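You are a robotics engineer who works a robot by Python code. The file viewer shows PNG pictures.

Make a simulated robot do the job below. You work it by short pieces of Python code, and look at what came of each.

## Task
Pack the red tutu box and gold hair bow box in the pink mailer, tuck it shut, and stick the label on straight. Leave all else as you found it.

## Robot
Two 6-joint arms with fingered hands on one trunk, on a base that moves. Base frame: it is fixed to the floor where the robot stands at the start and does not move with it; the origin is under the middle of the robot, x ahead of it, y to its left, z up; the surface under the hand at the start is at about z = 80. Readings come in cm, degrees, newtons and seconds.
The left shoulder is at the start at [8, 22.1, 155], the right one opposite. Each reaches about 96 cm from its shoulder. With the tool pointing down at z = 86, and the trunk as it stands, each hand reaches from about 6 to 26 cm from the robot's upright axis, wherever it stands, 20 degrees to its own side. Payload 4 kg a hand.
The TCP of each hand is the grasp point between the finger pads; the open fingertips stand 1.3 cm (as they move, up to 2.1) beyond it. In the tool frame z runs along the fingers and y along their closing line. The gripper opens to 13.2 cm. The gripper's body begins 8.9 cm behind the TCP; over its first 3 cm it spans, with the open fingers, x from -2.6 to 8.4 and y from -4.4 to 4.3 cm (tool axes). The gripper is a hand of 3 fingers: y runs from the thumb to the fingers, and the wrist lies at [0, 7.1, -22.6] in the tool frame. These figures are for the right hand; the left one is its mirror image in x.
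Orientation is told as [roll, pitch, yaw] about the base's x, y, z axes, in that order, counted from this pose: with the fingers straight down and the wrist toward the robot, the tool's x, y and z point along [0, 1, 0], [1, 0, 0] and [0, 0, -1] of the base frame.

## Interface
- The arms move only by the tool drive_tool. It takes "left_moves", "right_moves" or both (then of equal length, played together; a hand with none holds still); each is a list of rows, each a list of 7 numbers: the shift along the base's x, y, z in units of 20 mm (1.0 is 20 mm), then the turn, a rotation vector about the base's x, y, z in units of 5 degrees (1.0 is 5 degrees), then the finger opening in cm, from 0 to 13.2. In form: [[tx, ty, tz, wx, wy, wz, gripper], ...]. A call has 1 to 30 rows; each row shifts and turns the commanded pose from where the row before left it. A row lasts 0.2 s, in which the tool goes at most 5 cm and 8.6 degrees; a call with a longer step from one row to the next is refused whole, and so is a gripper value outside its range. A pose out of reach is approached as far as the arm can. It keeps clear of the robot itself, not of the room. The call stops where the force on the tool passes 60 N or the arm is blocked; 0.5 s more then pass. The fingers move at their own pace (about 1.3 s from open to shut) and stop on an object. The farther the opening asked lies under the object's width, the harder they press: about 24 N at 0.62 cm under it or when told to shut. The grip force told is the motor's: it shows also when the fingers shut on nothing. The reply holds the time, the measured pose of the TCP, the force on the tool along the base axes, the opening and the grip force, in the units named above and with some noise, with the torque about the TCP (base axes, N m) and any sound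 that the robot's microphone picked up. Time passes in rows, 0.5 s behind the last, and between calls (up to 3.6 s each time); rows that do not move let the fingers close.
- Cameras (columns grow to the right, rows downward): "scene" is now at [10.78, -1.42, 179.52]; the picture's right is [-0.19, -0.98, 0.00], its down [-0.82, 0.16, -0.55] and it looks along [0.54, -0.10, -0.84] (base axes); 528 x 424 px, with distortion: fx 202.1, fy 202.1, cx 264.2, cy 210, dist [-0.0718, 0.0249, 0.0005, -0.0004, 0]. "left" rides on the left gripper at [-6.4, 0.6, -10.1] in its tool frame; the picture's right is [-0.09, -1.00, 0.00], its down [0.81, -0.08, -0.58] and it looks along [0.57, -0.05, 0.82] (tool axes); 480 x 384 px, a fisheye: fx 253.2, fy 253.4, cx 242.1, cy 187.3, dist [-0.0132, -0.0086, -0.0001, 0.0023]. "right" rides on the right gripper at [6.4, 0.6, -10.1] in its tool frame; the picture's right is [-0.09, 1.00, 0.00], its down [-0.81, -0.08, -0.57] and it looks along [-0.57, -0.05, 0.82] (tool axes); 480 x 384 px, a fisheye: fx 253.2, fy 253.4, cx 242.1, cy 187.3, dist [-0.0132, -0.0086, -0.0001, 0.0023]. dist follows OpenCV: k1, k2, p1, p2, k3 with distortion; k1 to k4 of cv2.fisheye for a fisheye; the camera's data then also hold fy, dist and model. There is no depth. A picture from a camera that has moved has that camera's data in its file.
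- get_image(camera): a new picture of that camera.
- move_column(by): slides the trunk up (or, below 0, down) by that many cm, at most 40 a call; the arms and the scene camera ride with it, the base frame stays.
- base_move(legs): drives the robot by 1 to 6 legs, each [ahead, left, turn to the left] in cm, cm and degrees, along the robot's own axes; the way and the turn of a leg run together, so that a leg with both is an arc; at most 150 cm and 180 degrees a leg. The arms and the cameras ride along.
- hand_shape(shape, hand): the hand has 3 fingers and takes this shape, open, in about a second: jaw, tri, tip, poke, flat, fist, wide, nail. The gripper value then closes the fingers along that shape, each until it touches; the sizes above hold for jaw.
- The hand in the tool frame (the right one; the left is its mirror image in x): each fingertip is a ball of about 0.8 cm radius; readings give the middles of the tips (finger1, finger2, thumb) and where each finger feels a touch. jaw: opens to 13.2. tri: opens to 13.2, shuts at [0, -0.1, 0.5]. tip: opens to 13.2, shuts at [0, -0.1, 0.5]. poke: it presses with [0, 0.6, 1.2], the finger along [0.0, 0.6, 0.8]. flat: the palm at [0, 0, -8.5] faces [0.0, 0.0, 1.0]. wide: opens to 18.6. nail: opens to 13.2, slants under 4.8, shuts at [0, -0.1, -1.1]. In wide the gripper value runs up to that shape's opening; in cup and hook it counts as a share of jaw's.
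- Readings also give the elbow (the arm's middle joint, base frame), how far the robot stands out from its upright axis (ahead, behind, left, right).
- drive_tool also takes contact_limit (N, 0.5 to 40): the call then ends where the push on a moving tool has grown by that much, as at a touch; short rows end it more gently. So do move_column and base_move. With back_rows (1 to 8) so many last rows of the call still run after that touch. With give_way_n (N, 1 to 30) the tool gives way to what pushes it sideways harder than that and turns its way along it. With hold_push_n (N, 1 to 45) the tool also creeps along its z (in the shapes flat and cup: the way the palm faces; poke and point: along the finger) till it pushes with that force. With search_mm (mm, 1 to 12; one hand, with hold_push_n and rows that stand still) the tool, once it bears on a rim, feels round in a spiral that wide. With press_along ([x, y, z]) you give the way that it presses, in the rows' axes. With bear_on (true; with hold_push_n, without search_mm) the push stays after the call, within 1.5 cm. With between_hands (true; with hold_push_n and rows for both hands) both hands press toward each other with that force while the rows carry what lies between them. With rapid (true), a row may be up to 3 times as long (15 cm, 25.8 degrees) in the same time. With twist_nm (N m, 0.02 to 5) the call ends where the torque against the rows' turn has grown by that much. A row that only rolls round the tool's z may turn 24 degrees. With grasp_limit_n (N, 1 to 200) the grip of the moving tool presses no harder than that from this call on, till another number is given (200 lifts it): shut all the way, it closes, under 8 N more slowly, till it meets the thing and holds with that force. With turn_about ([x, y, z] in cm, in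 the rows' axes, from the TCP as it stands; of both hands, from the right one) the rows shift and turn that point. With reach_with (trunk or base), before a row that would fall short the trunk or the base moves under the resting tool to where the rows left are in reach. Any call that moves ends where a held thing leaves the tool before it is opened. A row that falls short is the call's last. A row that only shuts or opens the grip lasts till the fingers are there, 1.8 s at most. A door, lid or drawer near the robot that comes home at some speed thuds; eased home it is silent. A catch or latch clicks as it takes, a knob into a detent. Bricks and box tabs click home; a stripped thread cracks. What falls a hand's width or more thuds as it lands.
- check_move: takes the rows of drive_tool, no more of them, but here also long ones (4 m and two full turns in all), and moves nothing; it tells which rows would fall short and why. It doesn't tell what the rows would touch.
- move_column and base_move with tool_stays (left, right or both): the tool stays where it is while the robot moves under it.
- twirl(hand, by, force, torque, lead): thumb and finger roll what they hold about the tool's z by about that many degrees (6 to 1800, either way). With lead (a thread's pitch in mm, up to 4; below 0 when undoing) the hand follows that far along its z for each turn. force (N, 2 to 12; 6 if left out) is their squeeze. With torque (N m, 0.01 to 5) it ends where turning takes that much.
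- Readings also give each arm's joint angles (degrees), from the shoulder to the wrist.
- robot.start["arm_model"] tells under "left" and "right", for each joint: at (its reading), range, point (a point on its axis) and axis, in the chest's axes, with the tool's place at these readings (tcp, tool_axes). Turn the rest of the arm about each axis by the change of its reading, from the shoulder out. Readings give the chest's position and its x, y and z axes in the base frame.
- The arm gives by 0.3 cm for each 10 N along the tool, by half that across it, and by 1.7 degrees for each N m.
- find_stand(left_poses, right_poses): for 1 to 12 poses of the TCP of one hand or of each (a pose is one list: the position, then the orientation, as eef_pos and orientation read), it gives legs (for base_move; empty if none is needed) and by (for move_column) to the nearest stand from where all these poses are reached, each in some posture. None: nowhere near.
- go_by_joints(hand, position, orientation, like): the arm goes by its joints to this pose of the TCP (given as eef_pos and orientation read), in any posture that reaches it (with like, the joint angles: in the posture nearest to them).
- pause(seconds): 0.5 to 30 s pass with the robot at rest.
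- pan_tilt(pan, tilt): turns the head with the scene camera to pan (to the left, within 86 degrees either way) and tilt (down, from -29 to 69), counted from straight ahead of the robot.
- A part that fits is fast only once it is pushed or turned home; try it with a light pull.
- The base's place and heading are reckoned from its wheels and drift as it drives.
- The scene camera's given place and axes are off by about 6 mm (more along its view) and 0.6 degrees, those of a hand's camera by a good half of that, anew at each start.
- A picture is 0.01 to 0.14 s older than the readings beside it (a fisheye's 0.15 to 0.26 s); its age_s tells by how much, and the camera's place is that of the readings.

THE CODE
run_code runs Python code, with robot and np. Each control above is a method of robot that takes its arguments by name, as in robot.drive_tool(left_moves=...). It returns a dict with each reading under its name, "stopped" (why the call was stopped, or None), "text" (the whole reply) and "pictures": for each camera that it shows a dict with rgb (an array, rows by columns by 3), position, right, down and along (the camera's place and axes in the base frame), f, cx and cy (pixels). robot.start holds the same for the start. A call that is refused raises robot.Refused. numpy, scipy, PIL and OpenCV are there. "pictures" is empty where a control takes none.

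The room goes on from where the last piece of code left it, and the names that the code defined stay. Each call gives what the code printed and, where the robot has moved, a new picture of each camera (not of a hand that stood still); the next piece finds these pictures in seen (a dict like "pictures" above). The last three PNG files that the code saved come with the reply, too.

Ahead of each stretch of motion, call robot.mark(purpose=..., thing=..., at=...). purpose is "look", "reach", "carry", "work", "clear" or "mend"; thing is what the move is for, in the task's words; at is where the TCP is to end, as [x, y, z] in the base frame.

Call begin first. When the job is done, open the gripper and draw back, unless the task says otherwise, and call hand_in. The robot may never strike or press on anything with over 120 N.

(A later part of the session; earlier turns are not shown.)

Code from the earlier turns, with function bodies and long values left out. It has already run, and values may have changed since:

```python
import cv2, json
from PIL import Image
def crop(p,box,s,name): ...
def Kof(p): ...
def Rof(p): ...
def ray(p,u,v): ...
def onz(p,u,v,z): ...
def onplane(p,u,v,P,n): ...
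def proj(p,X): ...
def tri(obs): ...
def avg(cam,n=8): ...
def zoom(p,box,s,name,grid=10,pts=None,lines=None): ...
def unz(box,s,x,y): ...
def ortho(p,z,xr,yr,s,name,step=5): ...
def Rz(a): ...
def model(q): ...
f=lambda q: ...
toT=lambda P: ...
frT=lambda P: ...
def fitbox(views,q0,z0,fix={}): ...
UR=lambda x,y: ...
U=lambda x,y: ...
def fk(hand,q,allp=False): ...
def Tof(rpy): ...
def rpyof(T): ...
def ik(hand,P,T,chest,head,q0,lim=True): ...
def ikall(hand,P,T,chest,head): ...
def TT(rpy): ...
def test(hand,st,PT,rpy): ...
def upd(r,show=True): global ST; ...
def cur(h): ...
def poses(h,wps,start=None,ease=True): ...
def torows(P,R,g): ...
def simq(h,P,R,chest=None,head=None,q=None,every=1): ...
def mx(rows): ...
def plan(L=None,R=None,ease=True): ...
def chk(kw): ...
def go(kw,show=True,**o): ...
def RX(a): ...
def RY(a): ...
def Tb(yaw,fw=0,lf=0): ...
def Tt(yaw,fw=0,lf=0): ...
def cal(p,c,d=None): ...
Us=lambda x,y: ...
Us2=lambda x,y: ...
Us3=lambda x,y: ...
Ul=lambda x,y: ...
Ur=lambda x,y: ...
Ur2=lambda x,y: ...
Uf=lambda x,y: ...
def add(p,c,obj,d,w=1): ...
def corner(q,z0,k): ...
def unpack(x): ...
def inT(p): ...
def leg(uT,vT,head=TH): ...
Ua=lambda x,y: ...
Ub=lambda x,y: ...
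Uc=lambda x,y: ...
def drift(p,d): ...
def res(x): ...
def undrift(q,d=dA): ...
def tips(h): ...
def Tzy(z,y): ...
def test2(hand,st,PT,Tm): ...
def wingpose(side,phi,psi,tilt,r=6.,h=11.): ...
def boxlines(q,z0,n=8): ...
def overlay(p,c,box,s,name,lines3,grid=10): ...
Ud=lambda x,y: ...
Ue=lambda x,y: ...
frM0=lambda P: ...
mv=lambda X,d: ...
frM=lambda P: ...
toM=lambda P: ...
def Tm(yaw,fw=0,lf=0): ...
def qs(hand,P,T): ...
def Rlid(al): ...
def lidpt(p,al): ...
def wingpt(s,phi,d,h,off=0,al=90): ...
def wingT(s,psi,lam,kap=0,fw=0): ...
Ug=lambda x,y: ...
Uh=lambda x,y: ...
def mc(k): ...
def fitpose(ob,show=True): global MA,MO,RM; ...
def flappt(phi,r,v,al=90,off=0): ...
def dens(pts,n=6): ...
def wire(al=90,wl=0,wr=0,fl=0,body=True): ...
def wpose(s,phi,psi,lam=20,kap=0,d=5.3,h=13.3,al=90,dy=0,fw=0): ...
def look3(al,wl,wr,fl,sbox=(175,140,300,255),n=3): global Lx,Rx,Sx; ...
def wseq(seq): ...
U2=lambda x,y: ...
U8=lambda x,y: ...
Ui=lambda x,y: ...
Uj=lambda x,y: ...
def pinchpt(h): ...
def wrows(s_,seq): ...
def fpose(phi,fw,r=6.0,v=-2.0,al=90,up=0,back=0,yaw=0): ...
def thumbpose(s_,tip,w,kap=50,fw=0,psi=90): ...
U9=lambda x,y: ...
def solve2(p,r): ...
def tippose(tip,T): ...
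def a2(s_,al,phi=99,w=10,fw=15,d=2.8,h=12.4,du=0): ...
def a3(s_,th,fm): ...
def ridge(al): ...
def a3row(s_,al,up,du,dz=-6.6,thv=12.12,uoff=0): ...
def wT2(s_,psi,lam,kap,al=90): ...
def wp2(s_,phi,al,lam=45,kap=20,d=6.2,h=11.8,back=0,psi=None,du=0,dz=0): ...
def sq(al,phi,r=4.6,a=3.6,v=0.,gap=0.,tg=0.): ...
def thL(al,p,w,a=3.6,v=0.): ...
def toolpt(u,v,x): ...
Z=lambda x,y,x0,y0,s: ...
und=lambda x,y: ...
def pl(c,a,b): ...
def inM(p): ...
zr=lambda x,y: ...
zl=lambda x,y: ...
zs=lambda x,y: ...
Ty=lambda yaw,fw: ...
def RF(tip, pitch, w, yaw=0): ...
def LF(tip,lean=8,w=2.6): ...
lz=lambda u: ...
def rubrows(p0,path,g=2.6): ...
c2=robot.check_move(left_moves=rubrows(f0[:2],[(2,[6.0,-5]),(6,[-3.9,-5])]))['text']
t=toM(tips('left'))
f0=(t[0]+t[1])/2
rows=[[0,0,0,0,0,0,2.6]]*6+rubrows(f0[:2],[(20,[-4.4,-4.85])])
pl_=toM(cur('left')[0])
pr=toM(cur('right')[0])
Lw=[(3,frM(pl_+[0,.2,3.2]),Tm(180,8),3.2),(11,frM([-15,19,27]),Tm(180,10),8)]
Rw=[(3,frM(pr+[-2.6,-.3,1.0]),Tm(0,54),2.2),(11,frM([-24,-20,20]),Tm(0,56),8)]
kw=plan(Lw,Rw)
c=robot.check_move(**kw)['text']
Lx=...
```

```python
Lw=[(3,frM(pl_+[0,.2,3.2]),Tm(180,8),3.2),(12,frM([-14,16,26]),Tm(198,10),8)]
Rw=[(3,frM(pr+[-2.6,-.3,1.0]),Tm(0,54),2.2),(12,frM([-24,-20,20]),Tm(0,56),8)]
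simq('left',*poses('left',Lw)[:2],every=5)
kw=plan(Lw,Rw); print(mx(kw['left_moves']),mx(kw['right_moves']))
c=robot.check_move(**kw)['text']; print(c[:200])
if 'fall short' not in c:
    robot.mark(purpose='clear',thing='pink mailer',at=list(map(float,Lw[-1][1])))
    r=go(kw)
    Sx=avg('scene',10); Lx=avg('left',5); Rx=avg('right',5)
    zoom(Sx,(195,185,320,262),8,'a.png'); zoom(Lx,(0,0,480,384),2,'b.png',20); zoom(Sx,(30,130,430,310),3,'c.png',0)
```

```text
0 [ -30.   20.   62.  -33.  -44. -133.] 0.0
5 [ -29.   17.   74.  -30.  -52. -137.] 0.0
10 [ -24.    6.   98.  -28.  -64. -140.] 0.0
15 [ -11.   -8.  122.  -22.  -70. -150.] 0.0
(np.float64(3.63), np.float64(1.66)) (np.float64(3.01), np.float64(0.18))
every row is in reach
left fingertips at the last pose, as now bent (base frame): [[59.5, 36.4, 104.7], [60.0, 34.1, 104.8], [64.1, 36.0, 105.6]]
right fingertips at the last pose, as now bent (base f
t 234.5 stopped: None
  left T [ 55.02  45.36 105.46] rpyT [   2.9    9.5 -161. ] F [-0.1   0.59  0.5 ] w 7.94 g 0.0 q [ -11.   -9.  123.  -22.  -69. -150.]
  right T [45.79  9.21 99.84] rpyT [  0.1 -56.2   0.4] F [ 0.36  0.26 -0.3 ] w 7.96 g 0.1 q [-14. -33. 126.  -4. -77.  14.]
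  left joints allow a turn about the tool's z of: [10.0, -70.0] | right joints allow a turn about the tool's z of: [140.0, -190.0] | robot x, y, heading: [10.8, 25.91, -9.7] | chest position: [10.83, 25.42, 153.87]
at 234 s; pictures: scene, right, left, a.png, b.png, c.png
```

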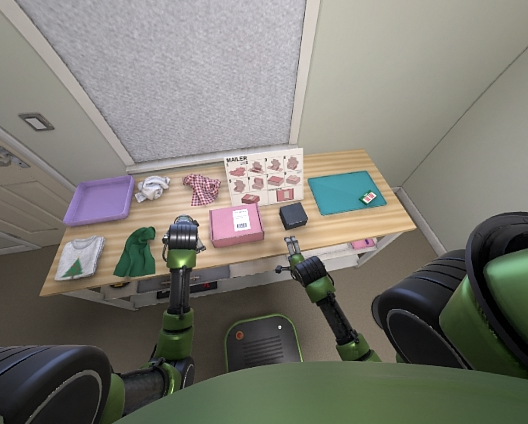

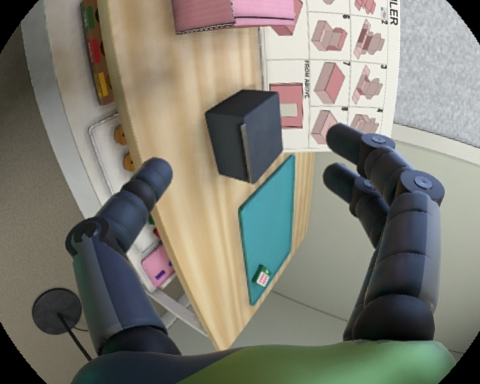

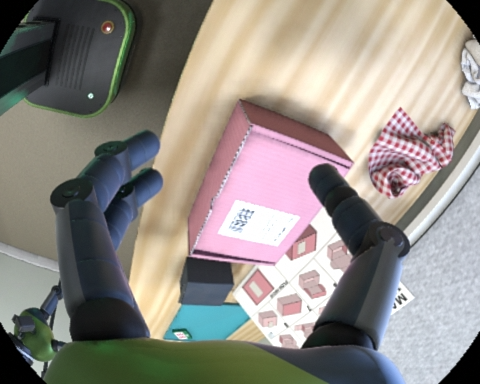

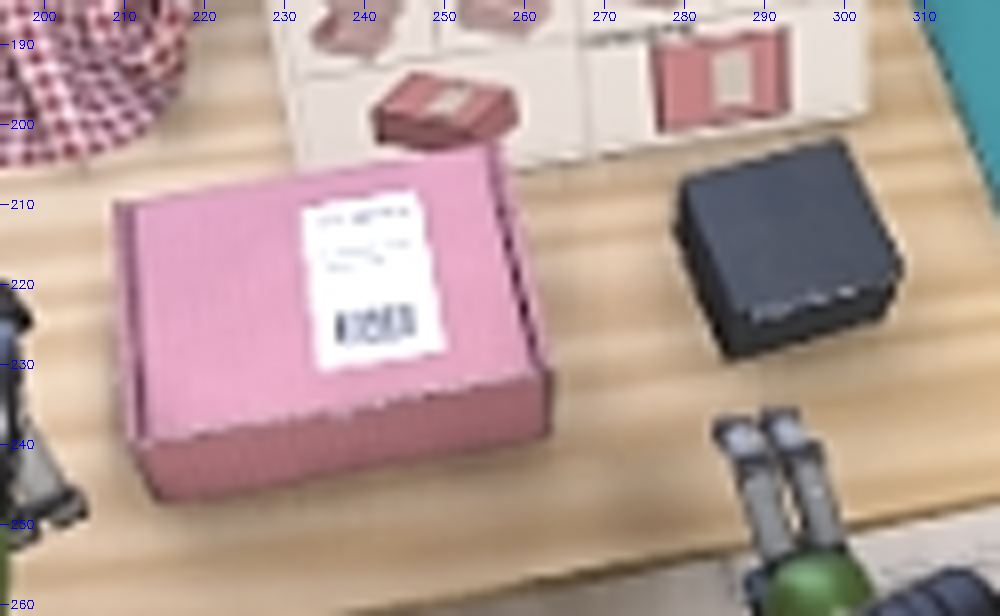

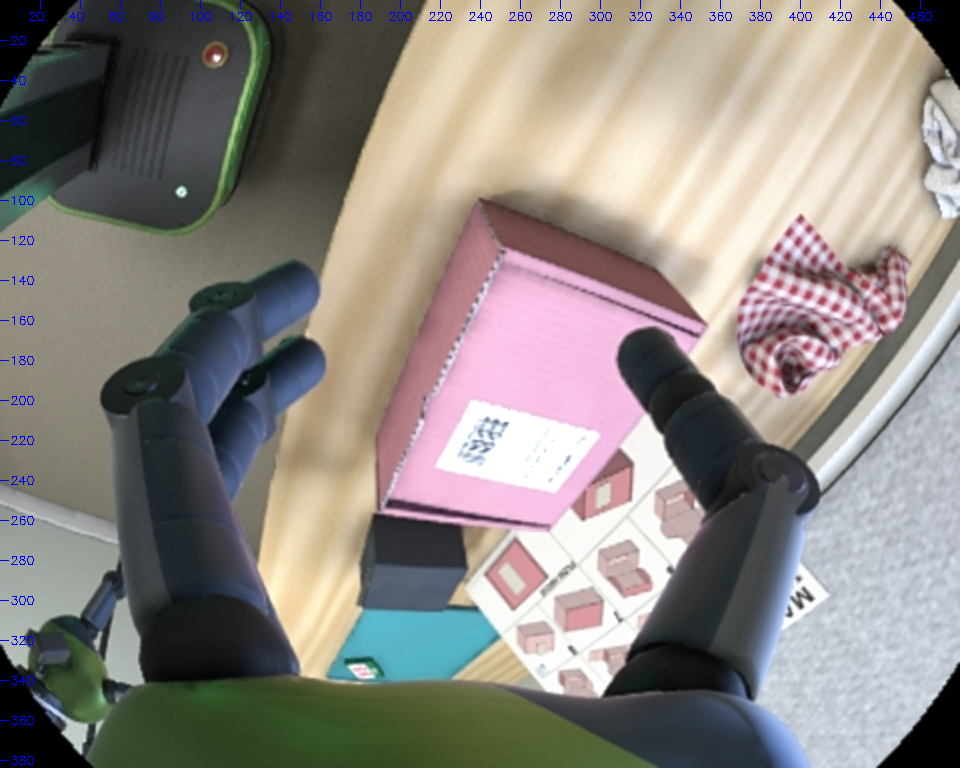

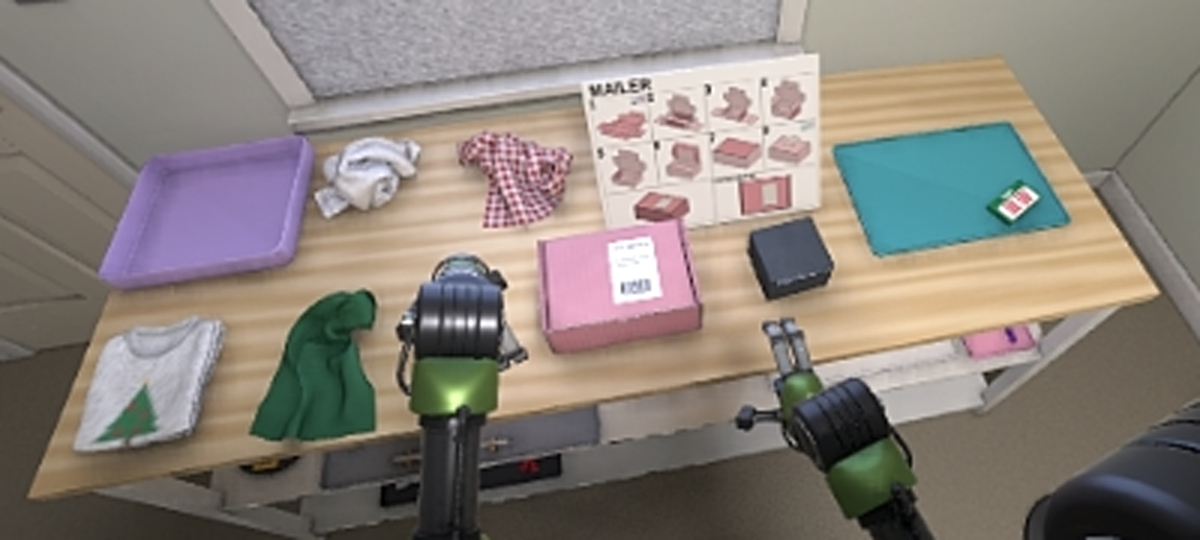

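```python
r=robot.pause(seconds=4); upd(r,False)
Sx=avg('scene',12); Lx=avg('left',8)
zoom(Lx,(180,90,365,280),5,'a.png')
cL=inM(cal(Lx,'left'))
# rectify on the (slightly sloping) lid plane
s=30; us=np.arange(12,-12,-1/s); vs=np.arange(16,-16,-1/s); V,U=np.meshgrid(vs,us)
uv=proj(cL,np.c_[U.ravel(),V.ravel(),9.05+.055*U.ravel()]).reshape(*U.shape,2).astype(np.float32)
im=cv2.remap(Lx['rgb'],uv[...,0],uv[...,1],cv2.INTER_CUBIC); Image.fromarray(im).save('b.png')
m=((im[...,1]>225)&(np.abs(U-.5)<7)&(np.abs(V+2.8)<6)).astype(np.uint8)
cn=max(cv2.findContours(m,cv2.RETR_EXTERNAL,cv2.CHAIN_APPROX_NONE)[0],key=cv2.contourArea); (cx,cy),(w_,h_),ang=cv2.minAreaRect(cn)
print('label centre u,v',12-cy/s,16-cx/s,'size',w_/s,h_/s,'angle',ang)
p0=robot.start['pictures']['scene']
try:
    a=ortho(inT(cal(p0,'scene')),80.5,(45,105),(-60,115),6,None); b=ortho(inT(cal(Sx,'scene')),80.5,(45,105),(-60,115),6,None)
    Image.fromarray(np.vstack([a,b])).save('c.png')
except Exception as e: print(e)
```

```text
label centre u,v 0.23373311360677107 -2.368806966145833 size 7.856619262695313 11.503328450520833 angle 0.7345210313796997
at 238 s; pictures: scene, a.png, b.png, c.png
```

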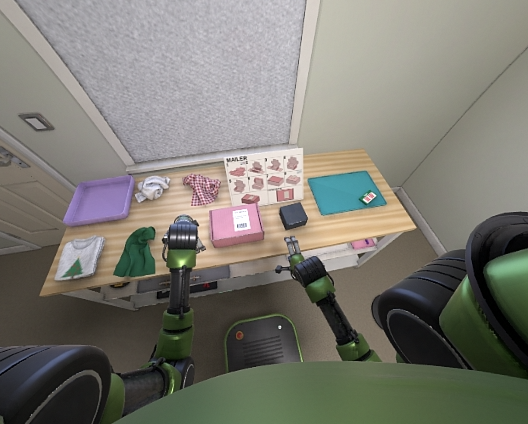

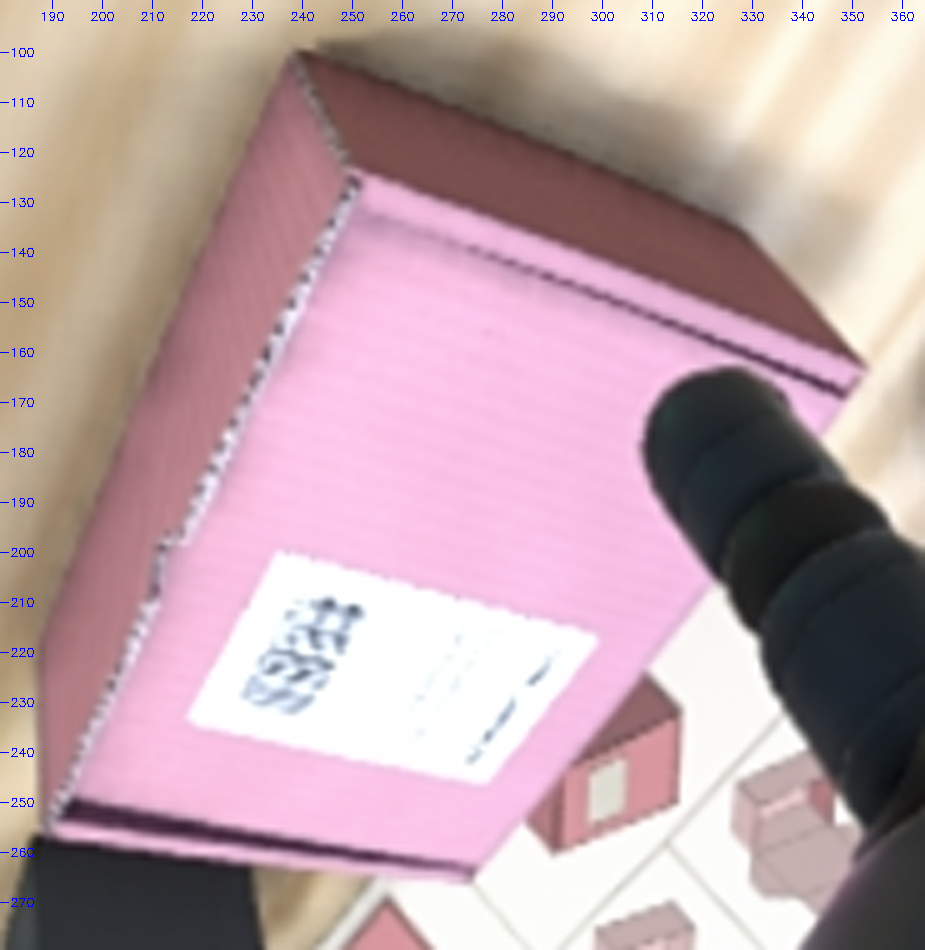

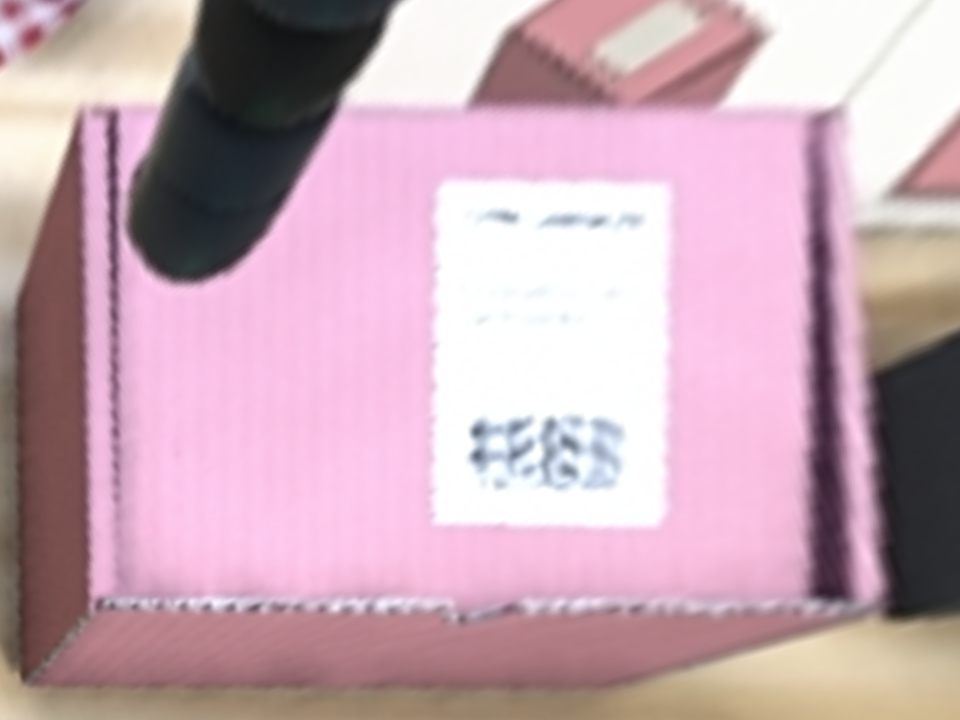

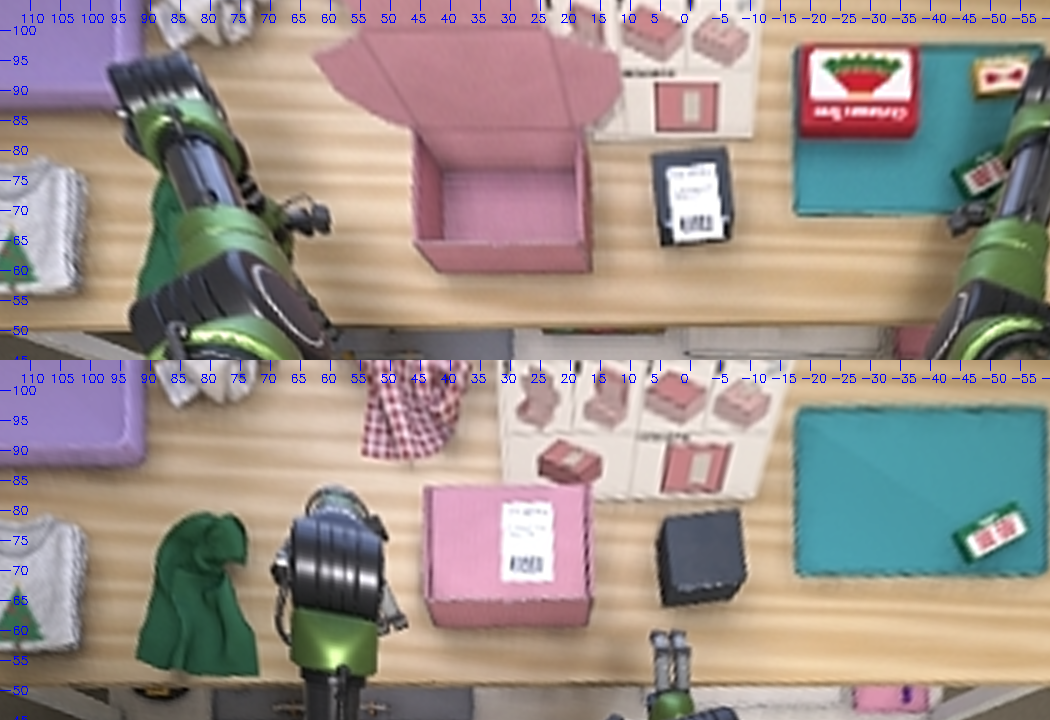

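Request:
hand_in()

```text
Handed in.
```

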